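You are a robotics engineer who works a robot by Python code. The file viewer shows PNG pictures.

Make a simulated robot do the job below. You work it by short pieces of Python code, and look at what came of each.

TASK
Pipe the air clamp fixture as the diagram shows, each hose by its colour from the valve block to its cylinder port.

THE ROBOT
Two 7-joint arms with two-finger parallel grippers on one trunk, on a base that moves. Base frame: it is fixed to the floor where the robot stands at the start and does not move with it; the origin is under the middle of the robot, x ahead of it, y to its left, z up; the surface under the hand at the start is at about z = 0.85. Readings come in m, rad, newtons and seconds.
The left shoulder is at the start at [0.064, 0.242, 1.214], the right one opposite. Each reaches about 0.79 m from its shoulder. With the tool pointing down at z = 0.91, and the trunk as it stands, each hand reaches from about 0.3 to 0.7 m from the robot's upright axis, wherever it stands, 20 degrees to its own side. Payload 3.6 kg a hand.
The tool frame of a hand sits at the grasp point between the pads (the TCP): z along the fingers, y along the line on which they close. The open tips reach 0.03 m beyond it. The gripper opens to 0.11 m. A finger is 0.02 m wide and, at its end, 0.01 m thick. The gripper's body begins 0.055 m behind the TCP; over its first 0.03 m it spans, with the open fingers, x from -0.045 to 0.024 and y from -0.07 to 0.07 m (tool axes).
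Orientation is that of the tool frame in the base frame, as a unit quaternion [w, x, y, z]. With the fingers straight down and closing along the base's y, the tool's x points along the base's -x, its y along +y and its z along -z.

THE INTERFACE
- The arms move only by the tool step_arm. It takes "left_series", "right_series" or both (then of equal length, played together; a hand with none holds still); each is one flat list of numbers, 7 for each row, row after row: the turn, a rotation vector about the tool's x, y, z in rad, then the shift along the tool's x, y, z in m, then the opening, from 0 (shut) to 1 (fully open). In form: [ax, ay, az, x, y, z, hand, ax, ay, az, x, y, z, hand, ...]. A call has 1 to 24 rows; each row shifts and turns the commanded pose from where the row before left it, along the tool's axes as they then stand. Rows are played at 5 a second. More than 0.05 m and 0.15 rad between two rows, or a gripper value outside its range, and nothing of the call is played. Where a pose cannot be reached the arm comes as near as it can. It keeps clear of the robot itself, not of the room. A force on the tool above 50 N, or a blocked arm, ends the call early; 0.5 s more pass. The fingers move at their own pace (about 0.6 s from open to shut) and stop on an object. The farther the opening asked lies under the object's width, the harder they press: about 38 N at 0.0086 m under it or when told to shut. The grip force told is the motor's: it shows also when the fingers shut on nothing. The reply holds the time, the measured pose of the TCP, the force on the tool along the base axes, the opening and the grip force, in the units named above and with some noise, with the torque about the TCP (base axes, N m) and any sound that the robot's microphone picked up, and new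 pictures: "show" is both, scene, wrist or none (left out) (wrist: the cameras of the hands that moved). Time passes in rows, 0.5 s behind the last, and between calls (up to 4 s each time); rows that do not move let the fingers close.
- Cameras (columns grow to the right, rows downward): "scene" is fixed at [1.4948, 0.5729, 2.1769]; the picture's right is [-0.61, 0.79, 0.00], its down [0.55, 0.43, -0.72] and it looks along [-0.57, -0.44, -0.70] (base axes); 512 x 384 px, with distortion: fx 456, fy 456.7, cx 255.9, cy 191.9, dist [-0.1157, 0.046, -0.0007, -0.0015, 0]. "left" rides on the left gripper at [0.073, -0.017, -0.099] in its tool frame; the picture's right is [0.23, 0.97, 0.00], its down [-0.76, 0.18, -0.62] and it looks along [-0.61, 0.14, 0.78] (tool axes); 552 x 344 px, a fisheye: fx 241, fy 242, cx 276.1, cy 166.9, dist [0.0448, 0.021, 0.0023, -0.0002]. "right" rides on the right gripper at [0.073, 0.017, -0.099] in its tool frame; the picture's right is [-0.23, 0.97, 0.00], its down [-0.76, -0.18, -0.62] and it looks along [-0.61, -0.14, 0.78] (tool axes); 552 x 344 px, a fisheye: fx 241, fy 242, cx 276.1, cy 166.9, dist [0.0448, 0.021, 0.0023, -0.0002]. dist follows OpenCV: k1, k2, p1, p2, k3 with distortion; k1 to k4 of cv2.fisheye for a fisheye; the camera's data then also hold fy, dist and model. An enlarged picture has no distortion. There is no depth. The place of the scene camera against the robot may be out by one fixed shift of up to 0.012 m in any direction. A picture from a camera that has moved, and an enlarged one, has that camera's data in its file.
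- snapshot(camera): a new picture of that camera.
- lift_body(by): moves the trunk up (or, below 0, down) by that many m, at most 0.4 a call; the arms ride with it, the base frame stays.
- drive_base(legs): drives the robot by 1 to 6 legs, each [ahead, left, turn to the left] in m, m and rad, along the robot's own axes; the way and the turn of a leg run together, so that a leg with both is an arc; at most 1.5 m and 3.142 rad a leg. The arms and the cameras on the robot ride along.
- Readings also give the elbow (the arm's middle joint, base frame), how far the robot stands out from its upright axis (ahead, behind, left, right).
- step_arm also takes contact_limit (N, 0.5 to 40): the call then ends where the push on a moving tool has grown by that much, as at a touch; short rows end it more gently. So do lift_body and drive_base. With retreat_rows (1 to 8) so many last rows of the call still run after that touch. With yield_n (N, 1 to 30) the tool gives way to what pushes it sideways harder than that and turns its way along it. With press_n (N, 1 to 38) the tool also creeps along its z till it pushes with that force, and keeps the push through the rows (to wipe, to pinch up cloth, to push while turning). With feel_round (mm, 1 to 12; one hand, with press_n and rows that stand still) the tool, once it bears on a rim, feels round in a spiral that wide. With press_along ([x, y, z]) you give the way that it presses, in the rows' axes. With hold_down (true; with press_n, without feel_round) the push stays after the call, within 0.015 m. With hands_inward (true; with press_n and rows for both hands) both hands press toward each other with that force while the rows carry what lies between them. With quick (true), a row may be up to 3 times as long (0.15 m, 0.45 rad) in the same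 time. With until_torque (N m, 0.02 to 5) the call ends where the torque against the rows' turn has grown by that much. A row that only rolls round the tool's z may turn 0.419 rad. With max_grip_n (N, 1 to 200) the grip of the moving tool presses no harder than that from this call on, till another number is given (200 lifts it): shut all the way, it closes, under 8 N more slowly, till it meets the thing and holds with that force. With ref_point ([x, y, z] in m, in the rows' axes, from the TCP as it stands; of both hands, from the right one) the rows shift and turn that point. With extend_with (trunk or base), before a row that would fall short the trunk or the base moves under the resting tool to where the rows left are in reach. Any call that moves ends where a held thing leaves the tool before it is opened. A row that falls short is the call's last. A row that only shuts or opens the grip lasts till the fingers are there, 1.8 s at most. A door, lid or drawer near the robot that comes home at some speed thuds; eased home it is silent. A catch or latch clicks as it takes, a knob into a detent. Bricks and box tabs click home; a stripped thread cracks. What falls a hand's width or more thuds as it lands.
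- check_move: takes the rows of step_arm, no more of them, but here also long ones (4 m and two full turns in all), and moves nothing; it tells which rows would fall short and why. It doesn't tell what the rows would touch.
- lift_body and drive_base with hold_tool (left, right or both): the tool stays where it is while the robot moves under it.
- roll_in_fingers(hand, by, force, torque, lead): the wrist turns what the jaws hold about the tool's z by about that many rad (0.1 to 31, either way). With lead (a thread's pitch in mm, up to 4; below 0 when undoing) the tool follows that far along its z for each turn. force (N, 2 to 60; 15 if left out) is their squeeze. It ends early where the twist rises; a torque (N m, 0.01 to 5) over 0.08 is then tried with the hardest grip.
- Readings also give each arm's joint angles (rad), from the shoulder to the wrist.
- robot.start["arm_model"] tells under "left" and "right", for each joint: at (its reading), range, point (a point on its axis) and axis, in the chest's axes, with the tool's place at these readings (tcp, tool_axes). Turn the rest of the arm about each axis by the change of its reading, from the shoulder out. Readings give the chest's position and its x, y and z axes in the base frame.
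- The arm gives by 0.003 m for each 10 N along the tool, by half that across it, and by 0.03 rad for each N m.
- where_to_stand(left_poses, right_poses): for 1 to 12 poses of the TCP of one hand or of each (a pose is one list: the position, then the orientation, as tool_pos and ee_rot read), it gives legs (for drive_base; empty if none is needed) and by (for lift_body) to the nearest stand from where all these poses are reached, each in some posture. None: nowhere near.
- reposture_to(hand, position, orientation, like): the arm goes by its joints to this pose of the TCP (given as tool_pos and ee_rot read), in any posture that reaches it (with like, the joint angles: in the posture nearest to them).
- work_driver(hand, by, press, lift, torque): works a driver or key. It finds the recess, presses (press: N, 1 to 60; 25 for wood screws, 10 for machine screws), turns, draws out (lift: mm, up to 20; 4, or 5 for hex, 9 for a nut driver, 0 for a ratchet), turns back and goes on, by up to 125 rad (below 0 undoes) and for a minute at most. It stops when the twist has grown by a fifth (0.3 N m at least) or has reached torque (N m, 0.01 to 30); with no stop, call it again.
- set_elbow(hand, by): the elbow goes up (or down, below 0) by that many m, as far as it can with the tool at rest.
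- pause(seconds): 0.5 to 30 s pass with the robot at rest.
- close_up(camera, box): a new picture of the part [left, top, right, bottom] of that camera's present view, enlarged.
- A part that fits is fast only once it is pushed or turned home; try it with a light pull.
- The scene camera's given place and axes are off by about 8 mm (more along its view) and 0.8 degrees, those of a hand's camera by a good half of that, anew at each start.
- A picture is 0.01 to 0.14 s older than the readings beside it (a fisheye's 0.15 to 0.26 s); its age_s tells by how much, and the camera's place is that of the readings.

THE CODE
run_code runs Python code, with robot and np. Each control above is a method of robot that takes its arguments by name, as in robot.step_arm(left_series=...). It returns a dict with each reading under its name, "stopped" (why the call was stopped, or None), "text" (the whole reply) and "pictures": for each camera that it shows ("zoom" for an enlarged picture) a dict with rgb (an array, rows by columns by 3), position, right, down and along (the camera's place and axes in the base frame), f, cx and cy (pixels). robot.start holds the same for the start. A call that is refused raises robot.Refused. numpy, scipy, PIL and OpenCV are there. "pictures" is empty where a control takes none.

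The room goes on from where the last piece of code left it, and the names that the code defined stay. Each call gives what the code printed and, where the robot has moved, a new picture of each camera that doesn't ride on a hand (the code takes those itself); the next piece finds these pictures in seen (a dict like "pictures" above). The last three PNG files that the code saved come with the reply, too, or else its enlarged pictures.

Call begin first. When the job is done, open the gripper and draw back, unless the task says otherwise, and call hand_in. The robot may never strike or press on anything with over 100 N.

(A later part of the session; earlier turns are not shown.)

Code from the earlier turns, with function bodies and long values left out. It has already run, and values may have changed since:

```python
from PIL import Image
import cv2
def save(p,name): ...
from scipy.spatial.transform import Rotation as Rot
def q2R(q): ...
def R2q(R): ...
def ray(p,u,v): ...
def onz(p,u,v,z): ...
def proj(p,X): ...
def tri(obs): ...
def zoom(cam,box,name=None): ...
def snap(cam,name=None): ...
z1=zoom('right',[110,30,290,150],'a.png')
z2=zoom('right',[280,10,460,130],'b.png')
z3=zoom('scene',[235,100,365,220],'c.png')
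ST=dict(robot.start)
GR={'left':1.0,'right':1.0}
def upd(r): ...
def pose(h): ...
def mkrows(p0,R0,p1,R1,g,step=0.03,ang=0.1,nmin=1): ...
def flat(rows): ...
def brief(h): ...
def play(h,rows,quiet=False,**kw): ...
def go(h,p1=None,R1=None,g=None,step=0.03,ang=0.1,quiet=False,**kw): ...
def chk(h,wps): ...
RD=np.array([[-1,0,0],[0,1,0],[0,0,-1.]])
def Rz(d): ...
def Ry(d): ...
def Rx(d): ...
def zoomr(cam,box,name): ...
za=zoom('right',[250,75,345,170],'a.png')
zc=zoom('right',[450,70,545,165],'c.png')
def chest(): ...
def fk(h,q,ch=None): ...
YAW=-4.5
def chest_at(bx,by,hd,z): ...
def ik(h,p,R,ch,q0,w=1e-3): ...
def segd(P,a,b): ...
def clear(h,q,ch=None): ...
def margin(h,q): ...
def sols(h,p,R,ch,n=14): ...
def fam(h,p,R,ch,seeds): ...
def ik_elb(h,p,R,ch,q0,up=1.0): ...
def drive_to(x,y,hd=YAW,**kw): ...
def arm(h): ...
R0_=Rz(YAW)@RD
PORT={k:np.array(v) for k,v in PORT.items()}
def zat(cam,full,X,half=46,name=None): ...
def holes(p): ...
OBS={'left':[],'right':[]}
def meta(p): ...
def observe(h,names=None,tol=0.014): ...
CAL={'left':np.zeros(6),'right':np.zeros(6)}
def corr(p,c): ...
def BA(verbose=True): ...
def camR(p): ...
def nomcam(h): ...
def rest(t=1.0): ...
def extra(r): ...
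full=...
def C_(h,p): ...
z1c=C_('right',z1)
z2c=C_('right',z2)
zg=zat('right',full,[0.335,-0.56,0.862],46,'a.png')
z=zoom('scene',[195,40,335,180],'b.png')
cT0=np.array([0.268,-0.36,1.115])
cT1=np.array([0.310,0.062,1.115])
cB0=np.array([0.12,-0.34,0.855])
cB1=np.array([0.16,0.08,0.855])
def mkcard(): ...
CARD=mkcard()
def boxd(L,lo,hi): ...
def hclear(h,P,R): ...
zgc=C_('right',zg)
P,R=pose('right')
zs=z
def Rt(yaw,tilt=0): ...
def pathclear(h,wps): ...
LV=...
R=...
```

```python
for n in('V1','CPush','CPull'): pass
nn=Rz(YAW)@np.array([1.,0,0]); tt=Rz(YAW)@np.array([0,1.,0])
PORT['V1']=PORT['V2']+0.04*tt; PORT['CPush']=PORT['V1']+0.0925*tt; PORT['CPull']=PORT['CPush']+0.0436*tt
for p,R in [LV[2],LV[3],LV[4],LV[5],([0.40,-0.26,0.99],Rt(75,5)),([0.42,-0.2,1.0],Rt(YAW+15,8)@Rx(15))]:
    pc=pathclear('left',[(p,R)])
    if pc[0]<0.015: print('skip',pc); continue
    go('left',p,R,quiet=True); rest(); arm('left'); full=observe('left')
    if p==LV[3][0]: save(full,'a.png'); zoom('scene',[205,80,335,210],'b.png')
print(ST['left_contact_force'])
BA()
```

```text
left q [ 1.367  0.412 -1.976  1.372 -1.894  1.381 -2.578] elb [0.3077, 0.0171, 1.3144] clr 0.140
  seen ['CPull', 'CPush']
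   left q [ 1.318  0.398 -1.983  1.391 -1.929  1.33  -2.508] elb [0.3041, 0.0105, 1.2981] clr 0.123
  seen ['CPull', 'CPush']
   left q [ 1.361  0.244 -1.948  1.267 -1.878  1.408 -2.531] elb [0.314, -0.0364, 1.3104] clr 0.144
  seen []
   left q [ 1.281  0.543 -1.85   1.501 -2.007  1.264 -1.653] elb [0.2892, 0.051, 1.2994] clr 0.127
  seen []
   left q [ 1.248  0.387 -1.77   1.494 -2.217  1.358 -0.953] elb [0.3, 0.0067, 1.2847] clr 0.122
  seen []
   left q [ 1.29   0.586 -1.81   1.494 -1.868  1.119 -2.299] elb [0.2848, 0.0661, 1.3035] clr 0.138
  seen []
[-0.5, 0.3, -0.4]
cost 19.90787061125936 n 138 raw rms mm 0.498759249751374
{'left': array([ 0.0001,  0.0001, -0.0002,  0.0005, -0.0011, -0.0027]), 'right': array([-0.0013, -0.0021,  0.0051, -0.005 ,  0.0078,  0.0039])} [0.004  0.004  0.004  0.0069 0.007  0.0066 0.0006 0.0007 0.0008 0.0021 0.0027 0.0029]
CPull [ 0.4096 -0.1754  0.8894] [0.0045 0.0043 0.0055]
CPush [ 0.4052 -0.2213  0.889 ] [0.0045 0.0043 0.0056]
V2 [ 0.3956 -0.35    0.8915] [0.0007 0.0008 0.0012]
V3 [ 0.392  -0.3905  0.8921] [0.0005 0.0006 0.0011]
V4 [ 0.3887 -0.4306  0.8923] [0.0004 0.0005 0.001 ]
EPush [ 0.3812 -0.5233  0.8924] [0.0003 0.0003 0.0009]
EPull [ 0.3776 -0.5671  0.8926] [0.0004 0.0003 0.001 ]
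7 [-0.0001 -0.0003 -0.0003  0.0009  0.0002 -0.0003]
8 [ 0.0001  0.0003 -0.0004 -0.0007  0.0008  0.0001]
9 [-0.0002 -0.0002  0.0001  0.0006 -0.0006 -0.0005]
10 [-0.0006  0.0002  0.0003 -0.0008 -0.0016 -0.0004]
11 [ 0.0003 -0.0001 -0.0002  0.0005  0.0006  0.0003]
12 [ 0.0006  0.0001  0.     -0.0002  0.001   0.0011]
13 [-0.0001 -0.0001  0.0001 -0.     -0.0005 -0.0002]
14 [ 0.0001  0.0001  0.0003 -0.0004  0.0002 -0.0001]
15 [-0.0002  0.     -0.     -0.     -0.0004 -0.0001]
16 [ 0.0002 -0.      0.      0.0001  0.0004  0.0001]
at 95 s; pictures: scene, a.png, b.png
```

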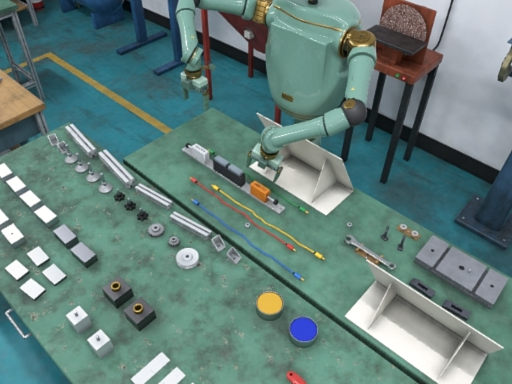

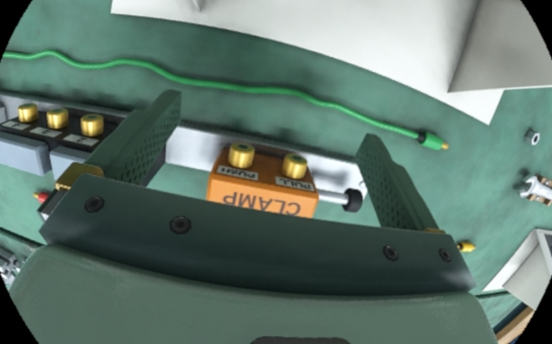

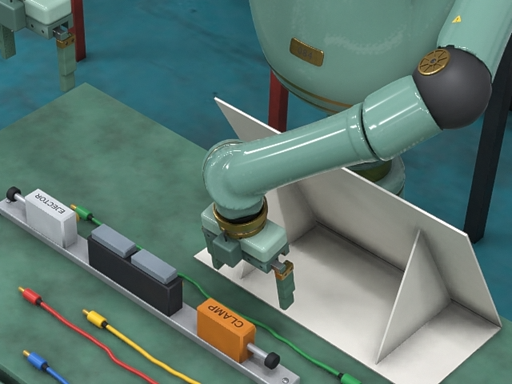

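```python
for p,R in [([0.40,-0.26,0.99],Rt(YAW,12)),([0.37,-0.27,0.94],Rt(YAW,10)),([0.36,-0.33,0.935],Rt(YAW,6)),([0.355,-0.385,0.95],Rt(YAW,8)),([0.36,-0.39,0.96],Rt(22,4)),([0.365,-0.33,0.95],Rt(YAW,8)),([0.375,-0.22,0.93],Rt(YAW,8))]:
    pc=pathclear('left',[(p,R)])
    if pc[0]<0.012: print('skip',pc); continue
    r=go('left',p,R,quiet=True,step=0.02); rest(); arm('left'); full=observe('left')
    if r['stopped'] or clear('left',np.array(ST['left_joint angles']))<0.075: break
    if p[1]==-0.385: save(full,'a.png'); zoom('scene',[185,80,315,210],'b.png')
brief('left')
BA()
```

```text
left q [ 1.375  0.236 -1.967  1.269 -1.861  1.41  -2.524] elb [0.3147, -0.038, 1.3149] clr 0.143
  seen []
   left q [ 1.271  0.199 -1.993  1.269 -1.944  1.288 -2.391] elb [0.3038, -0.049, 1.2821] clr 0.108
  seen ['CPush', 'V1']
   left q [ 1.241  0.044 -2.002  1.194 -2.011  1.265 -2.264] elb [0.2991, -0.0961, 1.272] clr 0.093
  seen ['CPull', 'V1', 'V2', 'V3']
   left q [ 1.239 -0.119 -1.977  1.018 -1.946  1.335 -2.332] elb [0.2908, -0.1467, 1.2769] clr 0.102
  seen ['CPush', 'V1', 'V2', 'V3', 'V4', 'EPush']
   left q [ 1.236 -0.072 -1.908  1.114 -2.07   1.332 -1.796] elb [0.2909, -0.1326, 1.2762] clr 0.104
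  seen ['V1', 'V2', 'V3', 'V4']
   left q [ 1.265  0.045 -1.981  1.178 -1.967  1.318 -2.321] elb [0.3025, -0.0955, 1.2803] clr 0.107
  seen ['CPull', 'V1', 'V2', 'V3']
   left q [ 1.279  0.333 -2.026  1.368 -1.977  1.22  -2.377] elb [0.3034, -0.0079, 1.2875] clr 0.100
  seen ['CPull', 'CPush']
left pos [ 0.3752 -0.2201  0.9326] z [-0.143  0.009 -0.99 ] y [ 0.076  0.997 -0.001] F [-0.6, 0.0, -0.4] T [0.04, 0.0, 0.0] w 0.11 gf 0.1 stop None t 111.2
cost 41.363828015945366 n 218 raw rms mm 0.5172673894917661
{'left': array([ 0.0009,  0.0027,  0.0073,  0.0025,  0.0033, -0.0123]), 'right': array([-0.001 , -0.0019,  0.0049, -0.0055,  0.0056,  0.0079])} [0.0007 0.0011 0.0008 0.0048 0.0031 0.0018 0.0006 0.0006 0.0008 0.0021 0.0023 0.0018]
CPull [ 0.4116 -0.1744  0.892 ] [0.0007 0.0006 0.0013]
CPush [ 0.4076 -0.2184  0.8923] [0.0006 0.0006 0.0011]
V1 [ 0.3992 -0.3113  0.893 ] [0.0004 0.0005 0.001 ]
V2 [ 0.3959 -0.3511  0.8928] [0.0004 0.0005 0.001 ]
V3 [ 0.3925 -0.391   0.8929] [0.0003 0.0004 0.0009]
V4 [ 0.3891 -0.4309  0.893 ] [0.0003 0.0004 0.0009]
EPush [ 0.3811 -0.5235  0.8932] [0.0003 0.0003 0.0009]
EPull [ 0.3773 -0.5672  0.8933] [0.0003 0.0003 0.0009]
7 [-0.0001 -0.0004 -0.0004  0.001   0.0005 -0.0002]
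8 [ 0.0001  0.0003 -0.0004 -0.0007  0.0011  0.0004]
9 [-0.0001 -0.0002  0.0001  0.0007 -0.0004 -0.0005]
10 [-0.0007  0.0002  0.0003 -0.0006 -0.0016 -0.0003]
11 [ 0.0003 -0.0001 -0.0002  0.0005  0.0007  0.0004]
12 [ 0.0005  0.      0.0001 -0.0002  0.0007  0.0008]
13 [-0.0001 -0.0001  0.0001  0.     -0.0005 -0.0001]
14 [-0.      0.0002  0.0004 -0.0008 -0.0003 -0.0003]
15 [-0.0003 -0.0003 -0.0001  0.0008 -0.0007 -0.    ]
16 [ 0.0001  0.0004  0.     -0.0008  0.0003  0.    ]
22 [ 0.      0.0003  0.0001 -0.0006  0.      0.0002]
23 [-0.0002  0.0006 -0.0001 -0.0013 -0.0003  0.0002]
24 [-0.     -0.0006  0.0001  0.0012  0.     -0.0004]
25 [ 0.0001  0.0001 -0.0001 -0.0003  0.0002  0.    ]
26 [-0.0001  0.      0.     -0.     -0.0002 -0.0002]
27 [ 0.0004 -0.0005  0.0001  0.001   0.0007 -0.0001]
at 111 s; pictures: scene, a.png, b.png
```

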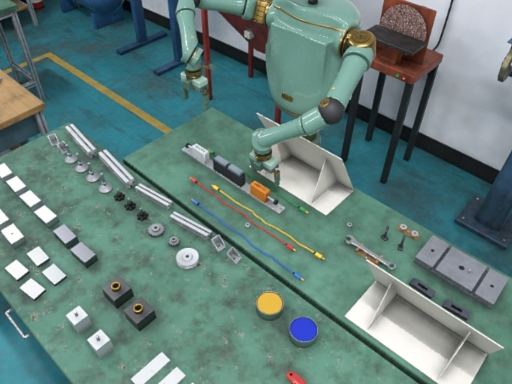

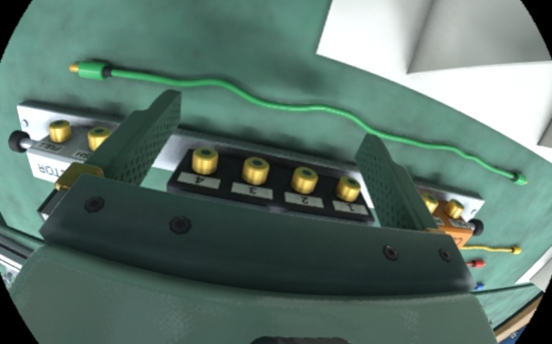

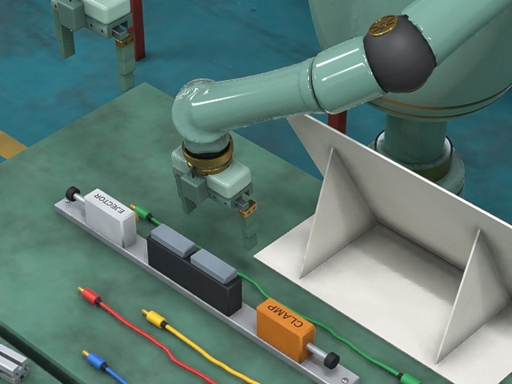

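```python
YAW=-5.0; nn=Rz(YAW)@np.array([1.,0,0]); tt=Rz(YAW)@np.array([0,1.,0]); zz_=np.array([0,0,1.])
W=[([0.41,-0.2,0.98],Rt(YAW,10)),([0.45,-0.12,1.05],Rt(40,10)),([0.45,-0.08,1.06],Rt(85,10))]
print(pathclear('left',W))
for p,R in W: go('left',p,R,quiet=True)
brief('left'); arm('left')
go('right',[0.32,-0.68,1.0],Rt(-60,10),g=0.3,quiet=True)
go('right',[0.31,-0.68,0.90],Rt(-90,10),g=0.3); arm('right')
go('right',[0.31,-0.68,0.87],Rt(-90,10),step=0.002,contact_limit=3)
rest(); brief('right')
P,R=pose('right'); print('tip centre',P+0.03*R[:,2])
pr=snap('right','a.png'); pl=snap('left','b.png')
```

```text
(0.023, 'cam', array([ 0.375, -0.22 ,  0.933]))
left pos [ 0.45   -0.0799  1.0598] z [-0.016 -0.166 -0.986] y [-0.996  0.085  0.001] F [-0.3, -0.1, 0.5] T [0.01, 0.01, 0.03] w 0.11 gf 0.2 stop None t 116.3
   left q [ 1.442  0.848 -1.817  1.59  -1.913  1.295 -1.213] elb [0.2548, 0.1337, 1.3524] clr 0.158
right pos [ 0.3115 -0.6809  0.9   ] z [-0.003  0.172 -0.985] y [ 1.    -0.001 -0.003] F [-1.4, -0.2, 0.0] T [-0.03, -0.03, 0.01] w 0.0324 gf 0.0 stop None t 120.6
   right q [ 1.187  0.944 -2.047  1.45  -1.761  0.782 -1.367] elb [0.1382, -0.7942, 1.3038] clr 0.355
   >> stopped in row 12 (right hand): the force on the tool changed by as much as was asked; the commanded pose now lies on the row's line, as far along as the tool got
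right pos [ 0.3089 -0.6811  0.8821] z [ 0.003  0.175 -0.985] y [ 1.    -0.002  0.003] F [-0.4, -0.5, 0.0] T [0.02, 0.04, 0.0] w 0.0324 gf 0.0 stop stopped in row 12 (right hand): the force on the tool changed by as much as was asked; the commanded pose now lies on the row's line, as far along as the tool got t 123.4
right pos [ 0.3089 -0.6811  0.8821] z [ 0.006  0.175 -0.985] y [ 1.    -0.002  0.006] F [0.1, -0.5, 1.9] T [-0.01, -0.02, 0.03] w 0.0324 gf 0.0 stop None t 124.4
tip centre [ 0.3091 -0.6759  0.8526]
at 124 s; pictures: scene, a.png, b.png
```

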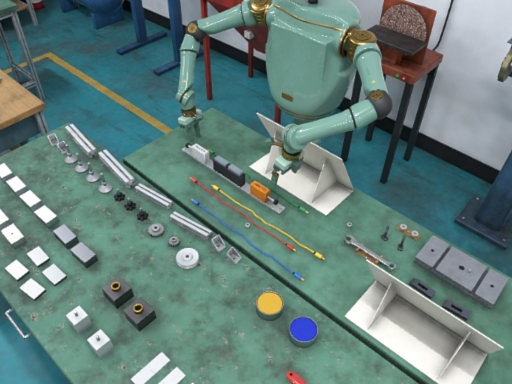

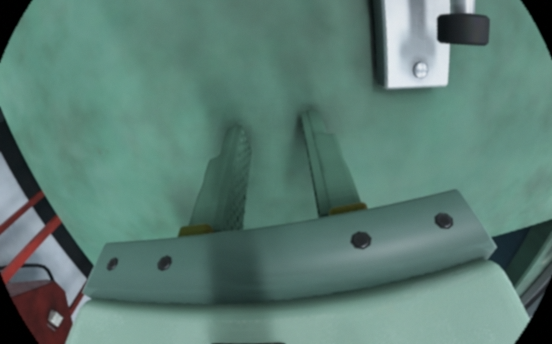

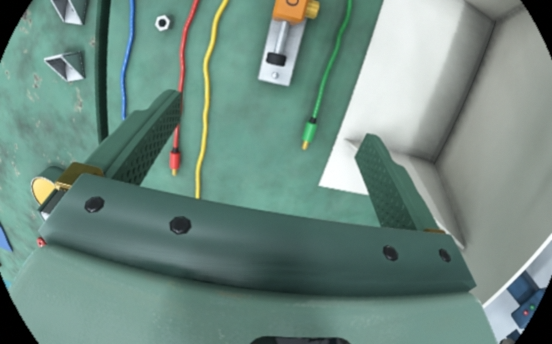

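```python
go('right',[0.32,-0.66,0.96],Rt(-95,10),quiet=True)
go('right',[0.338,-0.55,0.95],Rt(-95,10),g=0.4); 
W=[([0.41,-0.04,0.97],Rt(85,10))]; print(pathclear('left',W)); go('left',*W[0],g=0.4); rest(); arm('left'); arm('right')
PL=dict(tip=0.014,body=0.028,boot=0.008,rb=0.0078,rt=0.0035)
def plug_curves(c,d,cam):
    d=d/np.linalg.norm(d); a=np.cross(d,[0,0,1.]); a/=np.linalg.norm(a); b=np.cross(d,a); out=[]
    hb=PL['body']/2
    for s,r in((-hb,PL['rb']),(hb,PL['rb']),(hb,PL['rt']),(hb+PL['tip'],PL['rt']*0.7),(-hb-PL['boot'],0.0035)):
        out.append([c+s*d+r*(np.cos(t)*a+np.sin(t)*b) for t in np.linspace(0,2*np.pi,25)])
    v=np.cross(d,c-cam); v/=np.linalg.norm(v)
    for sg in(1,-1):
        out.append([c-hb*d+sg*PL['rb']*v,c+hb*d+sg*PL['rb']*v]); out.append([c+hb*d+sg*PL['rt']*v,c+(hb+PL['tip'])*d+sg*PL['rt']*v])
    return out
def overlay(p,curves,name,col=(255,0,255)):
    im=np.ascontiguousarray(p['rgb']).copy()
    for cv_ in curves:
        pts=np.array([proj(p,X) for X in cv_]); cv2.polylines(im,[(pts*16).astype(np.int32)],False,col,1,cv2.LINE_AA,4)
    Image.fromarray(im).save(name)
def look(h,X,half=46,name=None):
    full=C_(h,snap(h)); z=C_(h,zat(h,full,np.array(X),half,name)); return z
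zr=look('right',[0.338,-0.548,0.8585],46,'a.png')
zl=look('left',[0.385,-0.03,0.8585],46,'b.png')
```

```text
right pos [ 0.3384 -0.5483  0.9502] z [ 0.012  0.173 -0.985] y [ 0.996 -0.09  -0.004] F [0.1, 0.1, -0.3] T [-0.03, -0.01, 0.0] w 0.0437 gf 0.0 stop None t 126.8
(0.039, 'body', array([ 0.41, -0.04,  0.97]))
left pos [ 0.409  -0.0365  0.9685] z [-0.013 -0.174 -0.985] y [-0.996  0.088 -0.002] F [0.0, -0.3, 0.3] T [0.0, -0.02, 0.0] w 0.0435 gf 0.1 stop None t 127.9
   left q [ 1.206  0.925 -1.801  1.562 -1.967  1.082 -1.218] elb [0.2228, 0.1564, 1.3082] clr 0.098
   right q [ 1.286  0.766 -2.005  1.665 -2.042  0.951 -0.836] elb [0.1856, -0.7596, 1.3118] clr 0.225
at 129 s; pictures: scene, a.png, b.png
```

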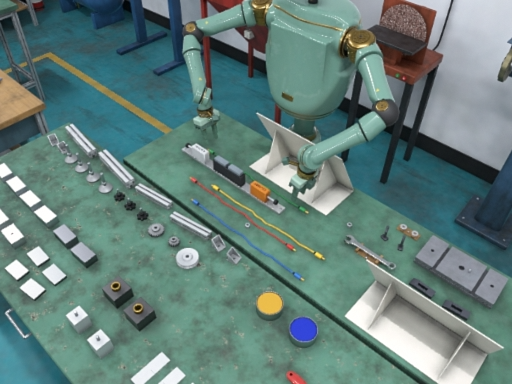

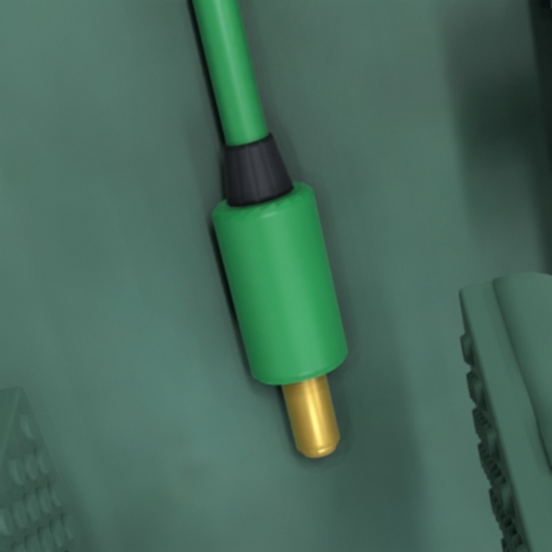

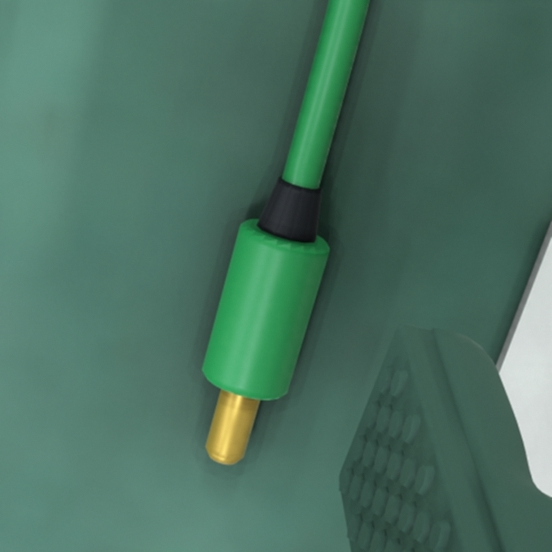

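```python
ZP=0.859
def plug_from(p,tip,boot,name,z=None):
    z=z or ZP
    T=onz(p,*tip,z); Bt=onz(p,*boot,z); d=(T-Bt); L=np.linalg.norm(d); d/=L
    c=(T+Bt)/2-d*(PL['tip']-PL['boot'])/2
    overlay(p,plug_curves(c,d,p['position']),name); print('centre',c,'yaw %.1f'%np.degrees(np.arctan2(d[1],d[0])),'len %.4f'%L); return c,d
cr,dr=plug_from(zr,(318,447),(247,143),'a.png')
cl,dl=plug_from(zl,(224,455),(301,188),'b.png')
print(np.linalg.norm(onz(zr,231,290,ZP)-onz(zr,330,267,ZP)),np.linalg.norm(onz(zl,221,295,ZP)-onz(zl,310,320,ZP)))
print(np.linalg.norm(onz(zr,288,412,ZP)-onz(zr,333,401,ZP)))
```

```text
centre [ 0.3388 -0.5466  0.859 ] yaw -94.9 len 0.0465
centre [ 0.3851 -0.0271  0.859 ] yaw 84.7 len 0.0464
0.014878376378184503 0.015346591086671559
0.007108181830451632
at 129 s; pictures: a.png, b.png
```

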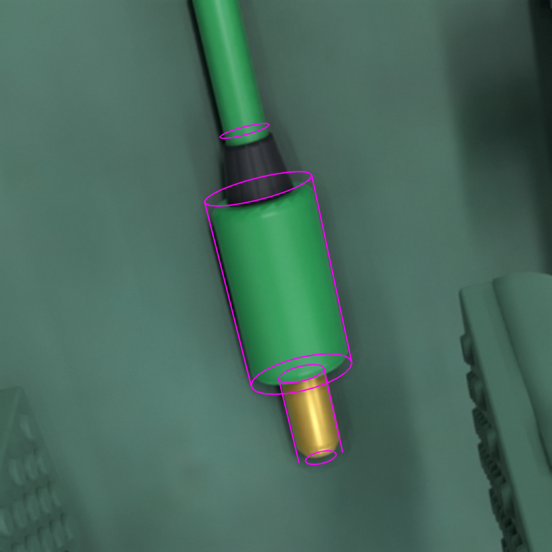

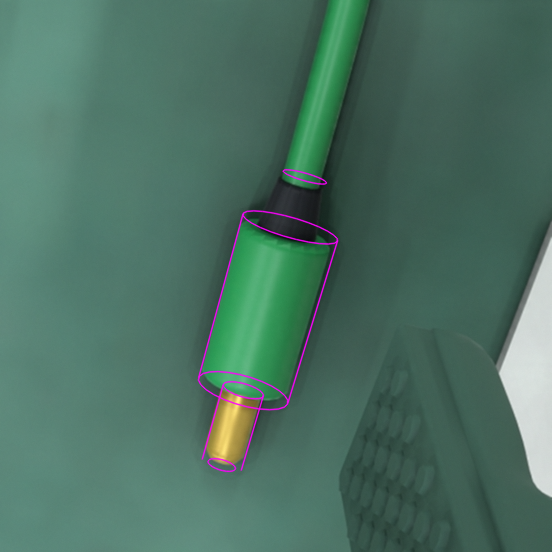

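```python
PL.update(body=0.0256,rb=0.007,rt=0.0034); ZP=0.858; TILT=10
def grasp_pose(c,d,tilt=None,back=0.002,ztcp=0.8832):
    tilt=TILT if tilt is None else tilt
    yaw=np.degrees(np.arctan2(d[1],d[0])); R=Rt(yaw,tilt); g=np.array(c)-back*np.array(d); s=(ztcp-g[2])/-R[2,2]
    return g-s*R[:,2],R
def fine(h,p,R,g=None,n=2,tol=0.0005,**kw):
    for i in range(n):
        P,Rr=pose(h)
        if np.linalg.norm(P-p)<tol and np.linalg.norm(Rot.from_matrix(Rr.T@R).as_rotvec())<0.006 and (g is None or g==GR[h]): break
        r=go(h,p,R,g,step=0.008,ang=0.04,quiet=True,**kw); rest(0.5)
        if r['stopped']: break
    brief(h)
cr,dr=plug_from(zr,(318,447),(247,143),'a.png'); cl,dl=plug_from(zl,(224,455),(301,188),'b.png')
Pr,Rr_=grasp_pose(cr,dr); Pl,Rl_=grasp_pose(cl,dl); print(Pr,Pl)
q,e=ik('left',Pl,Rl_,chest(),np.array(ST['left_joint angles'])); print(q,clear('left',q))
go('right',Pr+[0,0,0.025],Rr_,g=0.32,step=0.012); rest(0.5)
go('left',Pl+[0,0,0.05],Rl_,g=0.32,step=0.012); arm('left')
go('left',Pl+[0,0,0.025],Rl_,g=0.32,step=0.008,contact_limit=5); rest(0.5); arm('left')
snap('right','a.png'); snap('left','b.png'); zoom('scene',[255,110,375,230],'c.png')
```

```text
centre [ 0.3387 -0.5469  0.858 ] yaw -94.9 len 0.0468
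centre [ 0.385  -0.0268  0.858 ] yaw 84.7 len 0.0466
[ 0.3385 -0.5493  0.8832] [ 0.3852 -0.0244  0.8832]
[ 1.0123  0.8474 -1.7978  1.3748 -1.9336  0.8875 -1.2531] 0.029960697890069457
right pos [ 0.3386 -0.5514  0.908 ] z [ 0.013  0.174 -0.985] y [ 0.996 -0.088 -0.002] F [0.6, 0.3, -0.1] T [0.02, 0.01, -0.04] w 0.0348 gf 0.2 stop None t 130.2
left pos [ 0.3825 -0.025   0.9334] z [-0.013 -0.171 -0.985] y [-0.996  0.088 -0.002] F [0.3, 0.2, 0.1] T [0.0, 0.0, -0.05] w 0.0346 gf 0.0 stop None t 131.9
   left q [ 1.119  0.948 -1.812  1.567 -1.998  0.984 -1.18 ] elb [0.2106, 0.1601, 1.295] clr 0.060
left pos [ 0.3877 -0.0268  0.9098] z [-0.024 -0.178 -0.984] y [-0.995  0.097  0.007] F [-0.3, -0.4, -1.2] T [0.03, -0.01, 0.01] w 0.0346 gf 0.0 stop None t 133.5
   left q [ 1.068  0.89  -1.803  1.457 -1.946  0.946 -1.244] elb [0.2153, 0.1499, 1.2793] clr 0.047
at 134 s; pictures: scene, a.png, b.png, c.png
```

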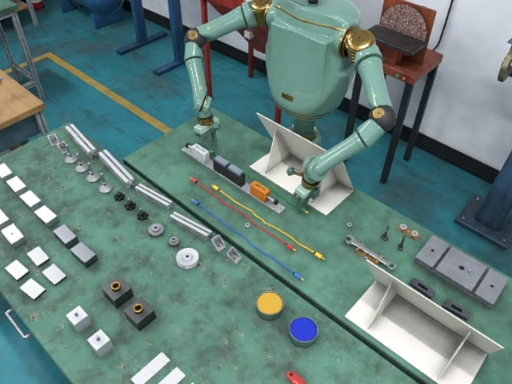

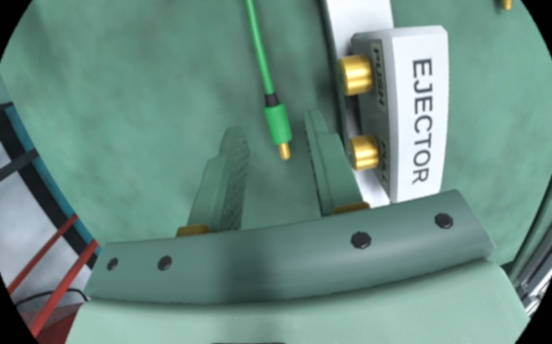

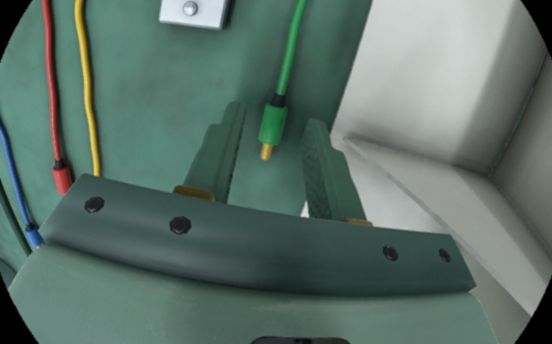

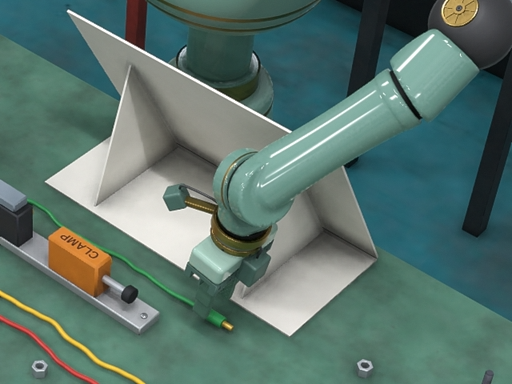

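```python
go('left',pose('left')[0]+[0.003,0,0.02],step=0.008); 
r=upd(robot.set_elbow(hand='left',by=0.08)); extra(r); rest(0.5); brief('left'); arm('left')
q,e=ik('left',Pl,Rl_,chest(),np.array(ST['left_joint angles'])); print(q,clear('left',q))
fl=C_('left',snap('left')); P,R=pose('left')
for px in((77,175),(455,236)):
    o,d=ray(fl,*px); o=R.T@(o-P); d=R.T@d; print('bar corner',o+d*(-0.055-o[2])/d[2])
fr=C_('right',snap('right'))
print('plate edge',onz(fr,345,145,0.851),onz(fr,326,50,0.851),onz(fr,331,50,0.859))
```

```text
left pos [ 0.3903 -0.0258  0.9285] z [-0.023 -0.177 -0.984] y [-0.995  0.096  0.006] F [0.2, 0.2, 0.8] T [-0.01, 0.02, 0.0] w 0.0346 gf 0.1 stop None t 134.9
left pos [ 0.3906 -0.026   0.9283] z [-0.024 -0.178 -0.984] y [-0.995  0.098  0.007] F [0.1, -0.1, 0.6] T [0.0, -0.01, -0.01] w 0.0346 gf 0.0 stop None t 136.9
   left q [ 1.546  0.705 -2.55   1.506 -1.368  0.525 -1.18 ] elb [0.2752, 0.1087, 1.3645] clr 0.079
[ 1.3957  0.6606 -2.5021  1.3724 -1.3361  0.4704 -1.2134] 0.05521608394423848
bar corner [ 0.0214 -0.0599 -0.055 ]
bar corner [ 0.0226  0.0611 -0.055 ]
plate edge [ 0.38   -0.5813  0.851 ] [ 0.3828 -0.5115  0.851 ] [ 0.3846 -0.5117  0.859 ]
at 137 s; pictures: scene
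```

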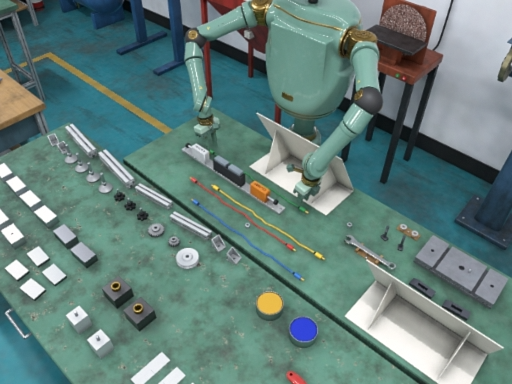

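```python
fine('left',Pl+[0,0,0.02],Rl_,g=0.27); arm('left')
fine('left',Pl,Rl_,contact_limit=4); arm('left')
fine('right',Pr+[0,0,0.02],Rr_,g=0.27)
fine('right',Pr,Rr_,contact_limit=4); arm('right')
zoom('right',[205,60,345,200],'a.png'); zoom('left',[205,60,345,200],'b.png'); zoom('scene',[255,110,375,230],'c.png')
```

```text
left pos [ 0.3864 -0.0238  0.9047] z [-0.017 -0.173 -0.985] y [-0.996  0.088  0.002] F [0.5, 0.4, 0.3] T [0.03, 0.02, 0.0] w 0.0298 gf 0.2 stop None t 139.5
   left q [ 1.414  0.735 -2.419  1.445 -1.506  0.562 -1.145] elb [0.2639, 0.1137, 1.3301] clr 0.062
left pos [ 0.3849 -0.0244  0.884 ] z [-0.019 -0.174 -0.985] y [-0.996  0.087  0.004] F [-0.1, 0.3, -0.3] T [0.01, -0.06, 0.0] w 0.0298 gf 0.0 stop None t 142.6
   left q [ 1.288  0.754 -2.269  1.377 -1.595  0.628 -1.18 ] elb [0.2542, 0.1187, 1.3023] clr 0.048
right pos [ 0.3382 -0.55    0.9033] z [ 0.017  0.181 -0.983] y [ 0.997 -0.081  0.002] F [-0.1, -0.1, -0.5] T [0.03, 0.0, 0.0] w 0.03 gf 0.2 stop None t 145.5
right pos [ 0.34   -0.548   0.8823] z [ 0.02   0.175 -0.984] y [ 0.996 -0.087  0.005] F [0.0, 0.4, -0.7] T [0.0, -0.02, 0.03] w 0.03 gf 0.1 stop None t 148.4
   right q [ 1.141  0.661 -2.012  1.449 -2.009  0.806 -0.864] elb [0.1876, -0.7309, 1.2682] clr 0.235
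at 148 s; pictures: scene, a.png, b.png, c.png
```

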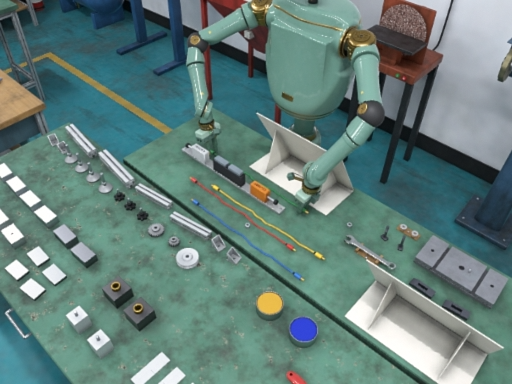

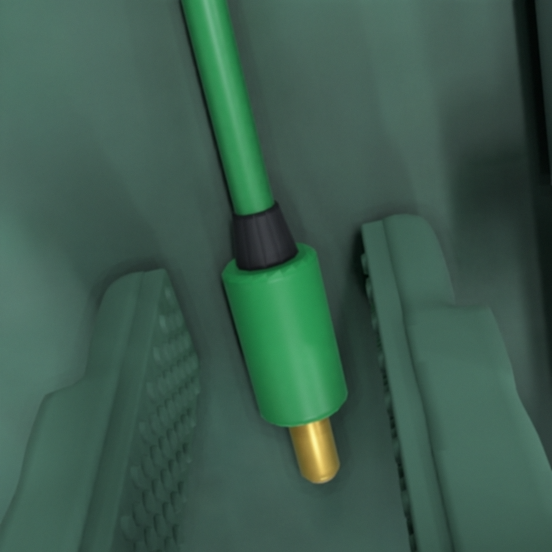

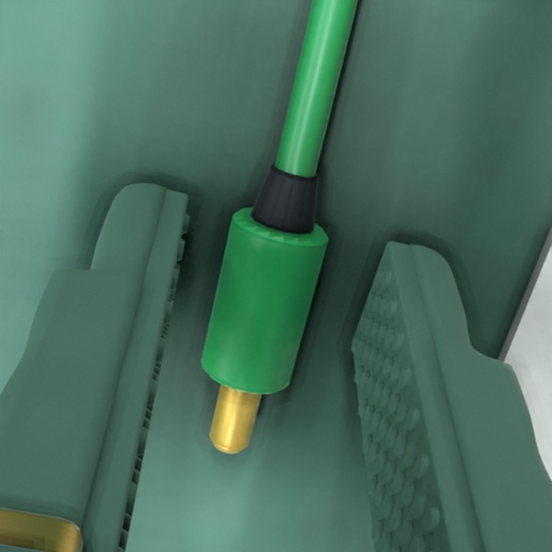

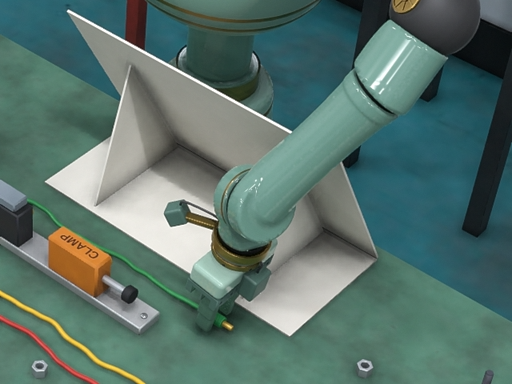

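```python
def both(pl_,Rl,pr_,Rr,gl=None,gr=None,step=0.02,ang=0.08,quiet=False,**kw):
    a0,A0=pose('left'); b0,B0=pose('right')
    pl_=a0 if pl_ is None else np.array(pl_,float); pr_=b0 if pr_ is None else np.array(pr_,float)
    Rl=A0 if Rl is None else Rl; Rr=B0 if Rr is None else Rr
    gl=GR['left'] if gl is None else gl; gr=GR['right'] if gr is None else gr
    n=max(len(mkrows(a0,A0,pl_,Rl,gl,step,ang)),len(mkrows(b0,B0,pr_,Rr,gr,step,ang)))
    L=mkrows(a0,A0,pl_,Rl,gl,step,ang,n); Rw=mkrows(b0,B0,pr_,Rr,gr,step,ang,n)
    for i in range(0,n,24):
        r=upd(robot.step_arm(left_series=flat(L[i:i+24]),right_series=flat(Rw[i:i+24]),**kw)); extra(r)
        if r['stopped']: break
    GR['left']=gl; GR['right']=gr
    if not quiet: brief('left'); brief('right')
    return r
def grip(h,g,n=1,**kw): return play(h,[[0,0,0,0,0,0,g]]*n,**kw)
grip('left',0.0,3,max_grip_n=40); grip('right',0.0,3,max_grip_n=40); rest(0.5)
def inhand_start(h,c,d):
    P,R=pose(h); return R.T@(c-P),R.T@d
zr=C_('right',zoom('right',[215,70,335,190],'a.png')); zl=C_('left',zoom('left',[215,70,335,190],'b.png'))
PG={h:pose(h) for h in GR}; brief('left'); brief('right')
```

```text
left pos [ 0.3853 -0.0237  0.884 ] z [-0.019 -0.174 -0.985] y [-0.996  0.087  0.004] F [0.5, 0.2, -0.3] T [-0.01, 0.01, -0.01] w 0.0135 gf 37.8 stop None t 149.3
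right pos [ 0.3404 -0.5481  0.8828] z [ 0.02   0.175 -0.984] y [ 0.996 -0.088  0.005] F [0.7, -0.4, -0.5] T [-0.03, 0.0, -0.01] w 0.0132 gf 38.0 stop None t 150.3
left pos [ 0.3853 -0.0237  0.884 ] z [-0.019 -0.174 -0.985] y [-0.996  0.087  0.004] F [0.2, 0.5, 0.2] T [-0.07, -0.01, 0.0] w 0.0135 gf 38.1 stop None t 150.9
right pos [ 0.3404 -0.5481  0.8828] z [ 0.02   0.175 -0.984] y [ 0.996 -0.088  0.005] F [-0.9, -0.5, -0.2] T [0.01, 0.01, 0.0] w 0.0132 gf 38.1 stop None t 150.9
at 151 s; pictures: scene, a.png, b.png
```

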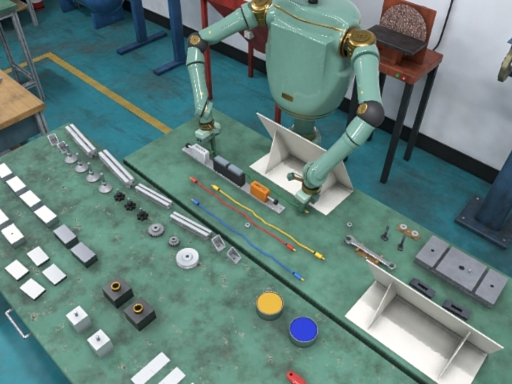

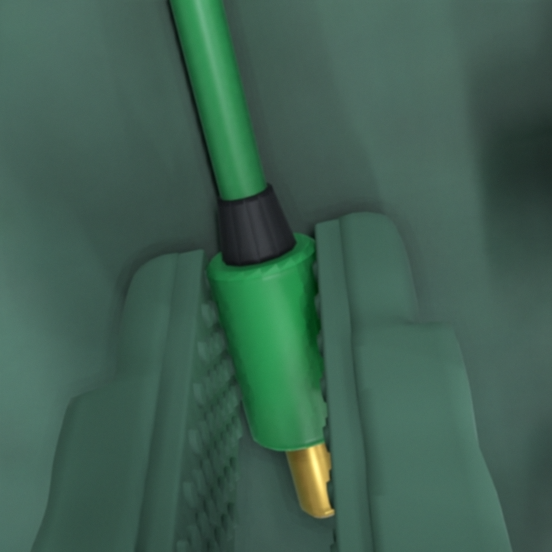

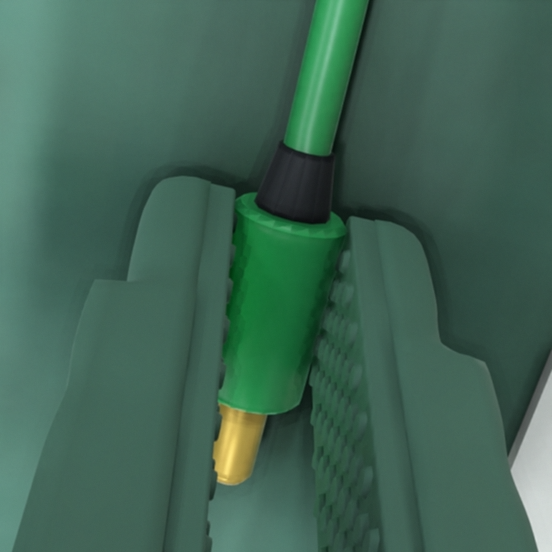

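```python
IH={}
def set_inhand(h,z,tip,boot,name):
    c,d=plug_from(z,tip,boot,name); P,R=pose(h); ci=R.T@(c-P); di=R.T@d; print(h,'in hand c',ci,'d',di,'tip',ci+di*(PL['body']/2+PL['tip']))
    IH[h]=(ci,di)
set_inhand('right',zr,(320,508),(245,197),'a.png'); set_inhand('left',zl,(231,473),(309,150),'b.png')
REF={'right':zr,'left':zl}
Pl,_=pose('left'); Pr,_=pose('right')
both(Pl+[0.003,-0.015,0.05],None,Pr+[-0.003,0,0.05],None,step=0.01); arm('left')
zoom('scene',[185,100,345,240],'c.png')
```

```text
centre [ 0.3383 -0.5474  0.858 ] yaw -95.6 len 0.0476
right in hand c [-0.0039 -0.0023  0.0245] d [-0.9843 -0.0091 -0.1764] tip [-0.0303 -0.0026  0.0198]
centre [ 0.3852 -0.0272  0.858 ] yaw 85.5 len 0.0475
left in hand c [-0.0011 -0.0003  0.0262] d [-0.9845  0.0083 -0.175 ] tip [-0.0275 -0.0001  0.0215]
left pos [ 0.3889 -0.0385  0.9345] z [-0.02  -0.172 -0.985] y [-0.996  0.088  0.005] F [-0.3, -0.9, -0.2] T [0.02, 0.01, -0.01] w 0.0135 gf 38.3 stop None t 152.4
right pos [ 0.3335 -0.5475  0.9332] z [ 0.02   0.175 -0.984] y [ 0.996 -0.088  0.005] F [0.2, -0.3, 0.5] T [0.0, -0.02, -0.02] w 0.0132 gf 38.3 stop None t 152.4
   left q [ 1.358  0.836 -2.178  1.541 -1.775  0.787 -1.089] elb [0.2465, 0.1378, 1.3265] clr 0.073
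at 152 s; pictures: scene, a.png, b.png, c.png
```

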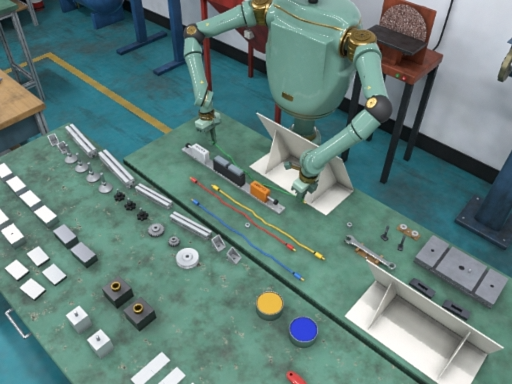

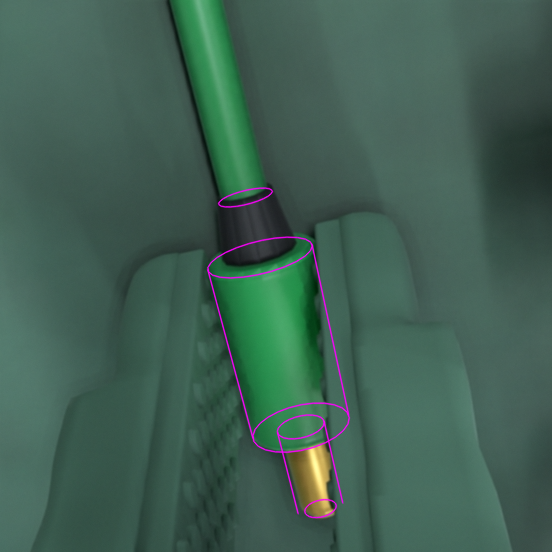

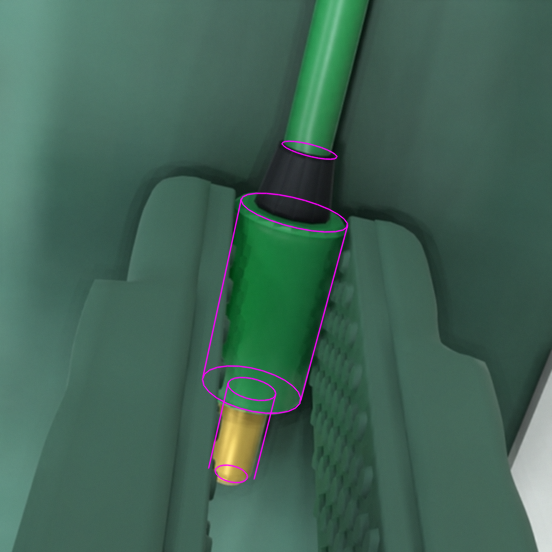

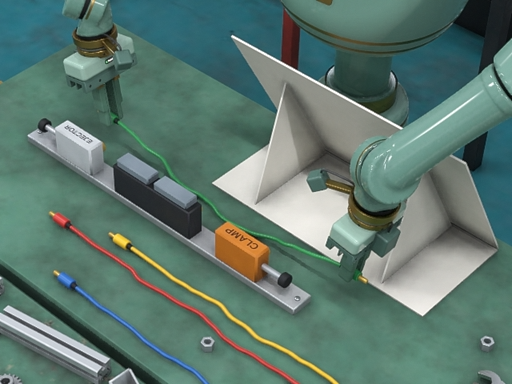

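```python
W=[([0.405,-0.12,0.97],Rt(60,10)),([0.40,-0.22,0.975],Rt(20,10))]
print(pathclear('left',W))
both(W[0][0],W[0][1],[0.32,-0.57,0.935],Rt(-70,10)); arm('left')
both(W[1][0],W[1][1],[0.315,-0.62,0.935],Rt(-35,10)); arm('left'); arm('right')
rest(0.5); zoom('scene',[175,90,335,230],'c.png'); snap('left','a.png'); snap('right','b.png')
```

```text
(0.012, 'body', array([ 0.389, -0.038,  0.934]))
left pos [ 0.4064 -0.1198  0.9679] z [-0.088 -0.147 -0.985] y [-0.864  0.503  0.002] F [0.0, 0.5, 0.1] T [0.01, 0.0, 0.0] w 0.0135 gf 38.4 stop None t 154.2
right pos [ 0.3197 -0.5709  0.9362] z [-0.062  0.158 -0.986] y [ 0.94   0.341 -0.005] F [0.5, -0.4, -0.7] T [-0.04, -0.02, 0.0] w 0.0132 gf 38.0 stop None t 154.2
   left q [ 1.445  0.635 -2.166  1.518 -1.726  0.946 -1.442] elb [0.2886, 0.0866, 1.3374] clr 0.124
left pos [ 0.3979 -0.2211  0.9759] z [-0.161 -0.063 -0.985] y [-0.344  0.939 -0.004] F [-0.2, 0.2, -0.2] T [0.02, 0.0, 0.01] w 0.0135 gf 37.4 stop None t 156.9
right pos [ 0.316  -0.6195  0.9335] z [-0.147  0.103 -0.984] y [ 0.576  0.817 -0.001] F [1.0, -0.8, -0.3] T [0.01, 0.0, -0.01] w 0.0132 gf 38.4 stop None t 156.9
   left q [ 1.459  0.33  -2.166  1.391 -1.676  1.091 -2.023] elb [0.316, -0.0093, 1.3395] clr 0.136
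   right q [ 1.361  0.789 -2.182  1.539 -1.794  0.983 -2.147] elb [0.1821, -0.7669, 1.3243] clr 0.286
at 158 s; pictures: scene, c.png, a.png, b.png
```

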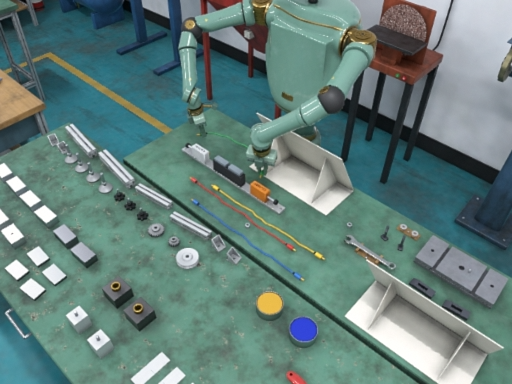

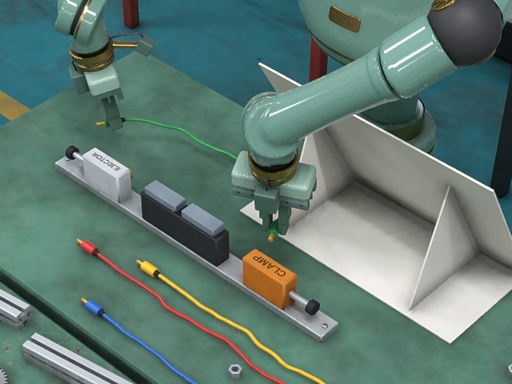

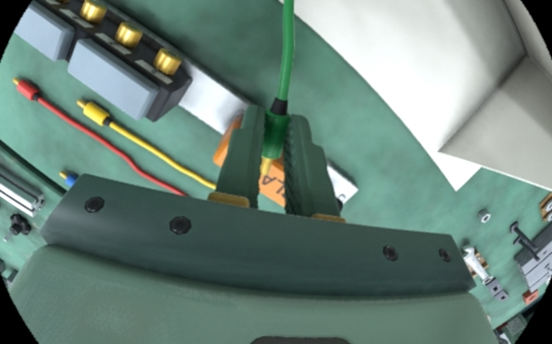

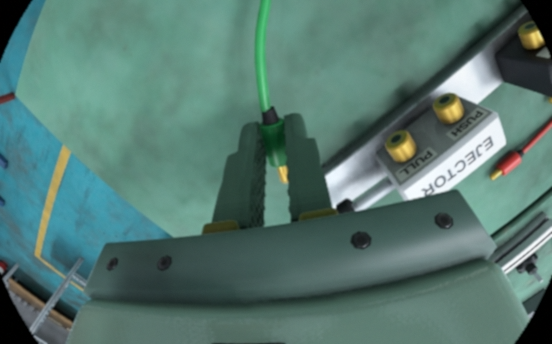

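```python
X,Y,H=ST['robot x, y, heading']
r=upd(robot.drive_base(legs=[[0,-0.08,0]])); extra(r); print(ST['robot x, y, heading']); brief('left'); brief('right')
W=[([0.375,-0.39,0.97],Rt(5,10)),([0.34,-0.427,0.96],Rt(YAW,10))]
print(pathclear('left',W))
both(W[0][0],W[0][1],[0.31,-0.68,0.935],Rt(-25,10)); arm('left')
both(W[1][0],W[1][1],[0.31,-0.68,0.935],Rt(-20,10)); arm('left'); arm('right')
rest(0.5); zoom('scene',[165,70,325,210],'c.png'); snap('left','a.png'); snap('right','b.png')
```

```text
[-0.043, -0.3823, -0.084]
left pos [ 0.3911 -0.3042  0.9751] z [-0.159 -0.062 -0.985] y [-0.342  0.94  -0.004] F [0.3, -0.5, -0.7] T [-0.01, -0.03, 0.02] w 0.0135 gf 38.6 stop None t 159.3
right pos [ 0.308  -0.7024  0.9334] z [-0.143  0.103 -0.984] y [0.573 0.82  0.003] F [0.0, -0.1, -0.1] T [0.01, 0.02, -0.02] w 0.0132 gf 37.4 stop None t 159.3
(0.033, 'cam', array([ 0.384, -0.343,  0.973]))
left pos [ 0.3726 -0.3888  0.9674] z [-0.175 -0.016 -0.984] y [-0.086  0.996 -0.   ] F [0.3, -0.4, -1.3] T [0.01, -0.03, -0.02] w 0.0135 gf 38.1 stop None t 161.0
right pos [ 0.3104 -0.6806  0.9338] z [-0.159  0.074 -0.984] y [0.42  0.908 0.   ] F [-0.8, -0.5, -0.7] T [0.0, 0.0, 0.0] w 0.0132 gf 37.6 stop None t 161.0
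   left q [ 1.41   0.072 -2.154  1.218 -1.662  1.169 -2.21 ] elb [0.3097, -0.1689, 1.3235] clr 0.132
left pos [ 0.3403 -0.4276  0.9625] z [-0.175  0.015 -0.984] y [0.082 0.997 0.001] F [0.3, 0.6, -0.7] T [0.01, -0.04, -0.01] w 0.0135 gf 38.0 stop None t 162.0
right pos [ 0.3095 -0.6794  0.9358] z [-0.162  0.057 -0.985] y [ 0.344  0.939 -0.002] F [-0.6, 0.2, -0.6] T [0.0, -0.01, -0.01] w 0.0132 gf 37.5 stop None t 162.0
   left q [ 1.391 -0.042 -2.169  1.206 -1.688  1.182 -2.265] elb [0.3045, -0.2046, 1.3181] clr 0.118
   right q [ 1.391  0.714 -2.217  1.56  -1.831  1.016 -2.311] elb [0.1917, -0.8313, 1.3302] clr 0.337
at 163 s; pictures: scene, c.png, a.png, b.png
```

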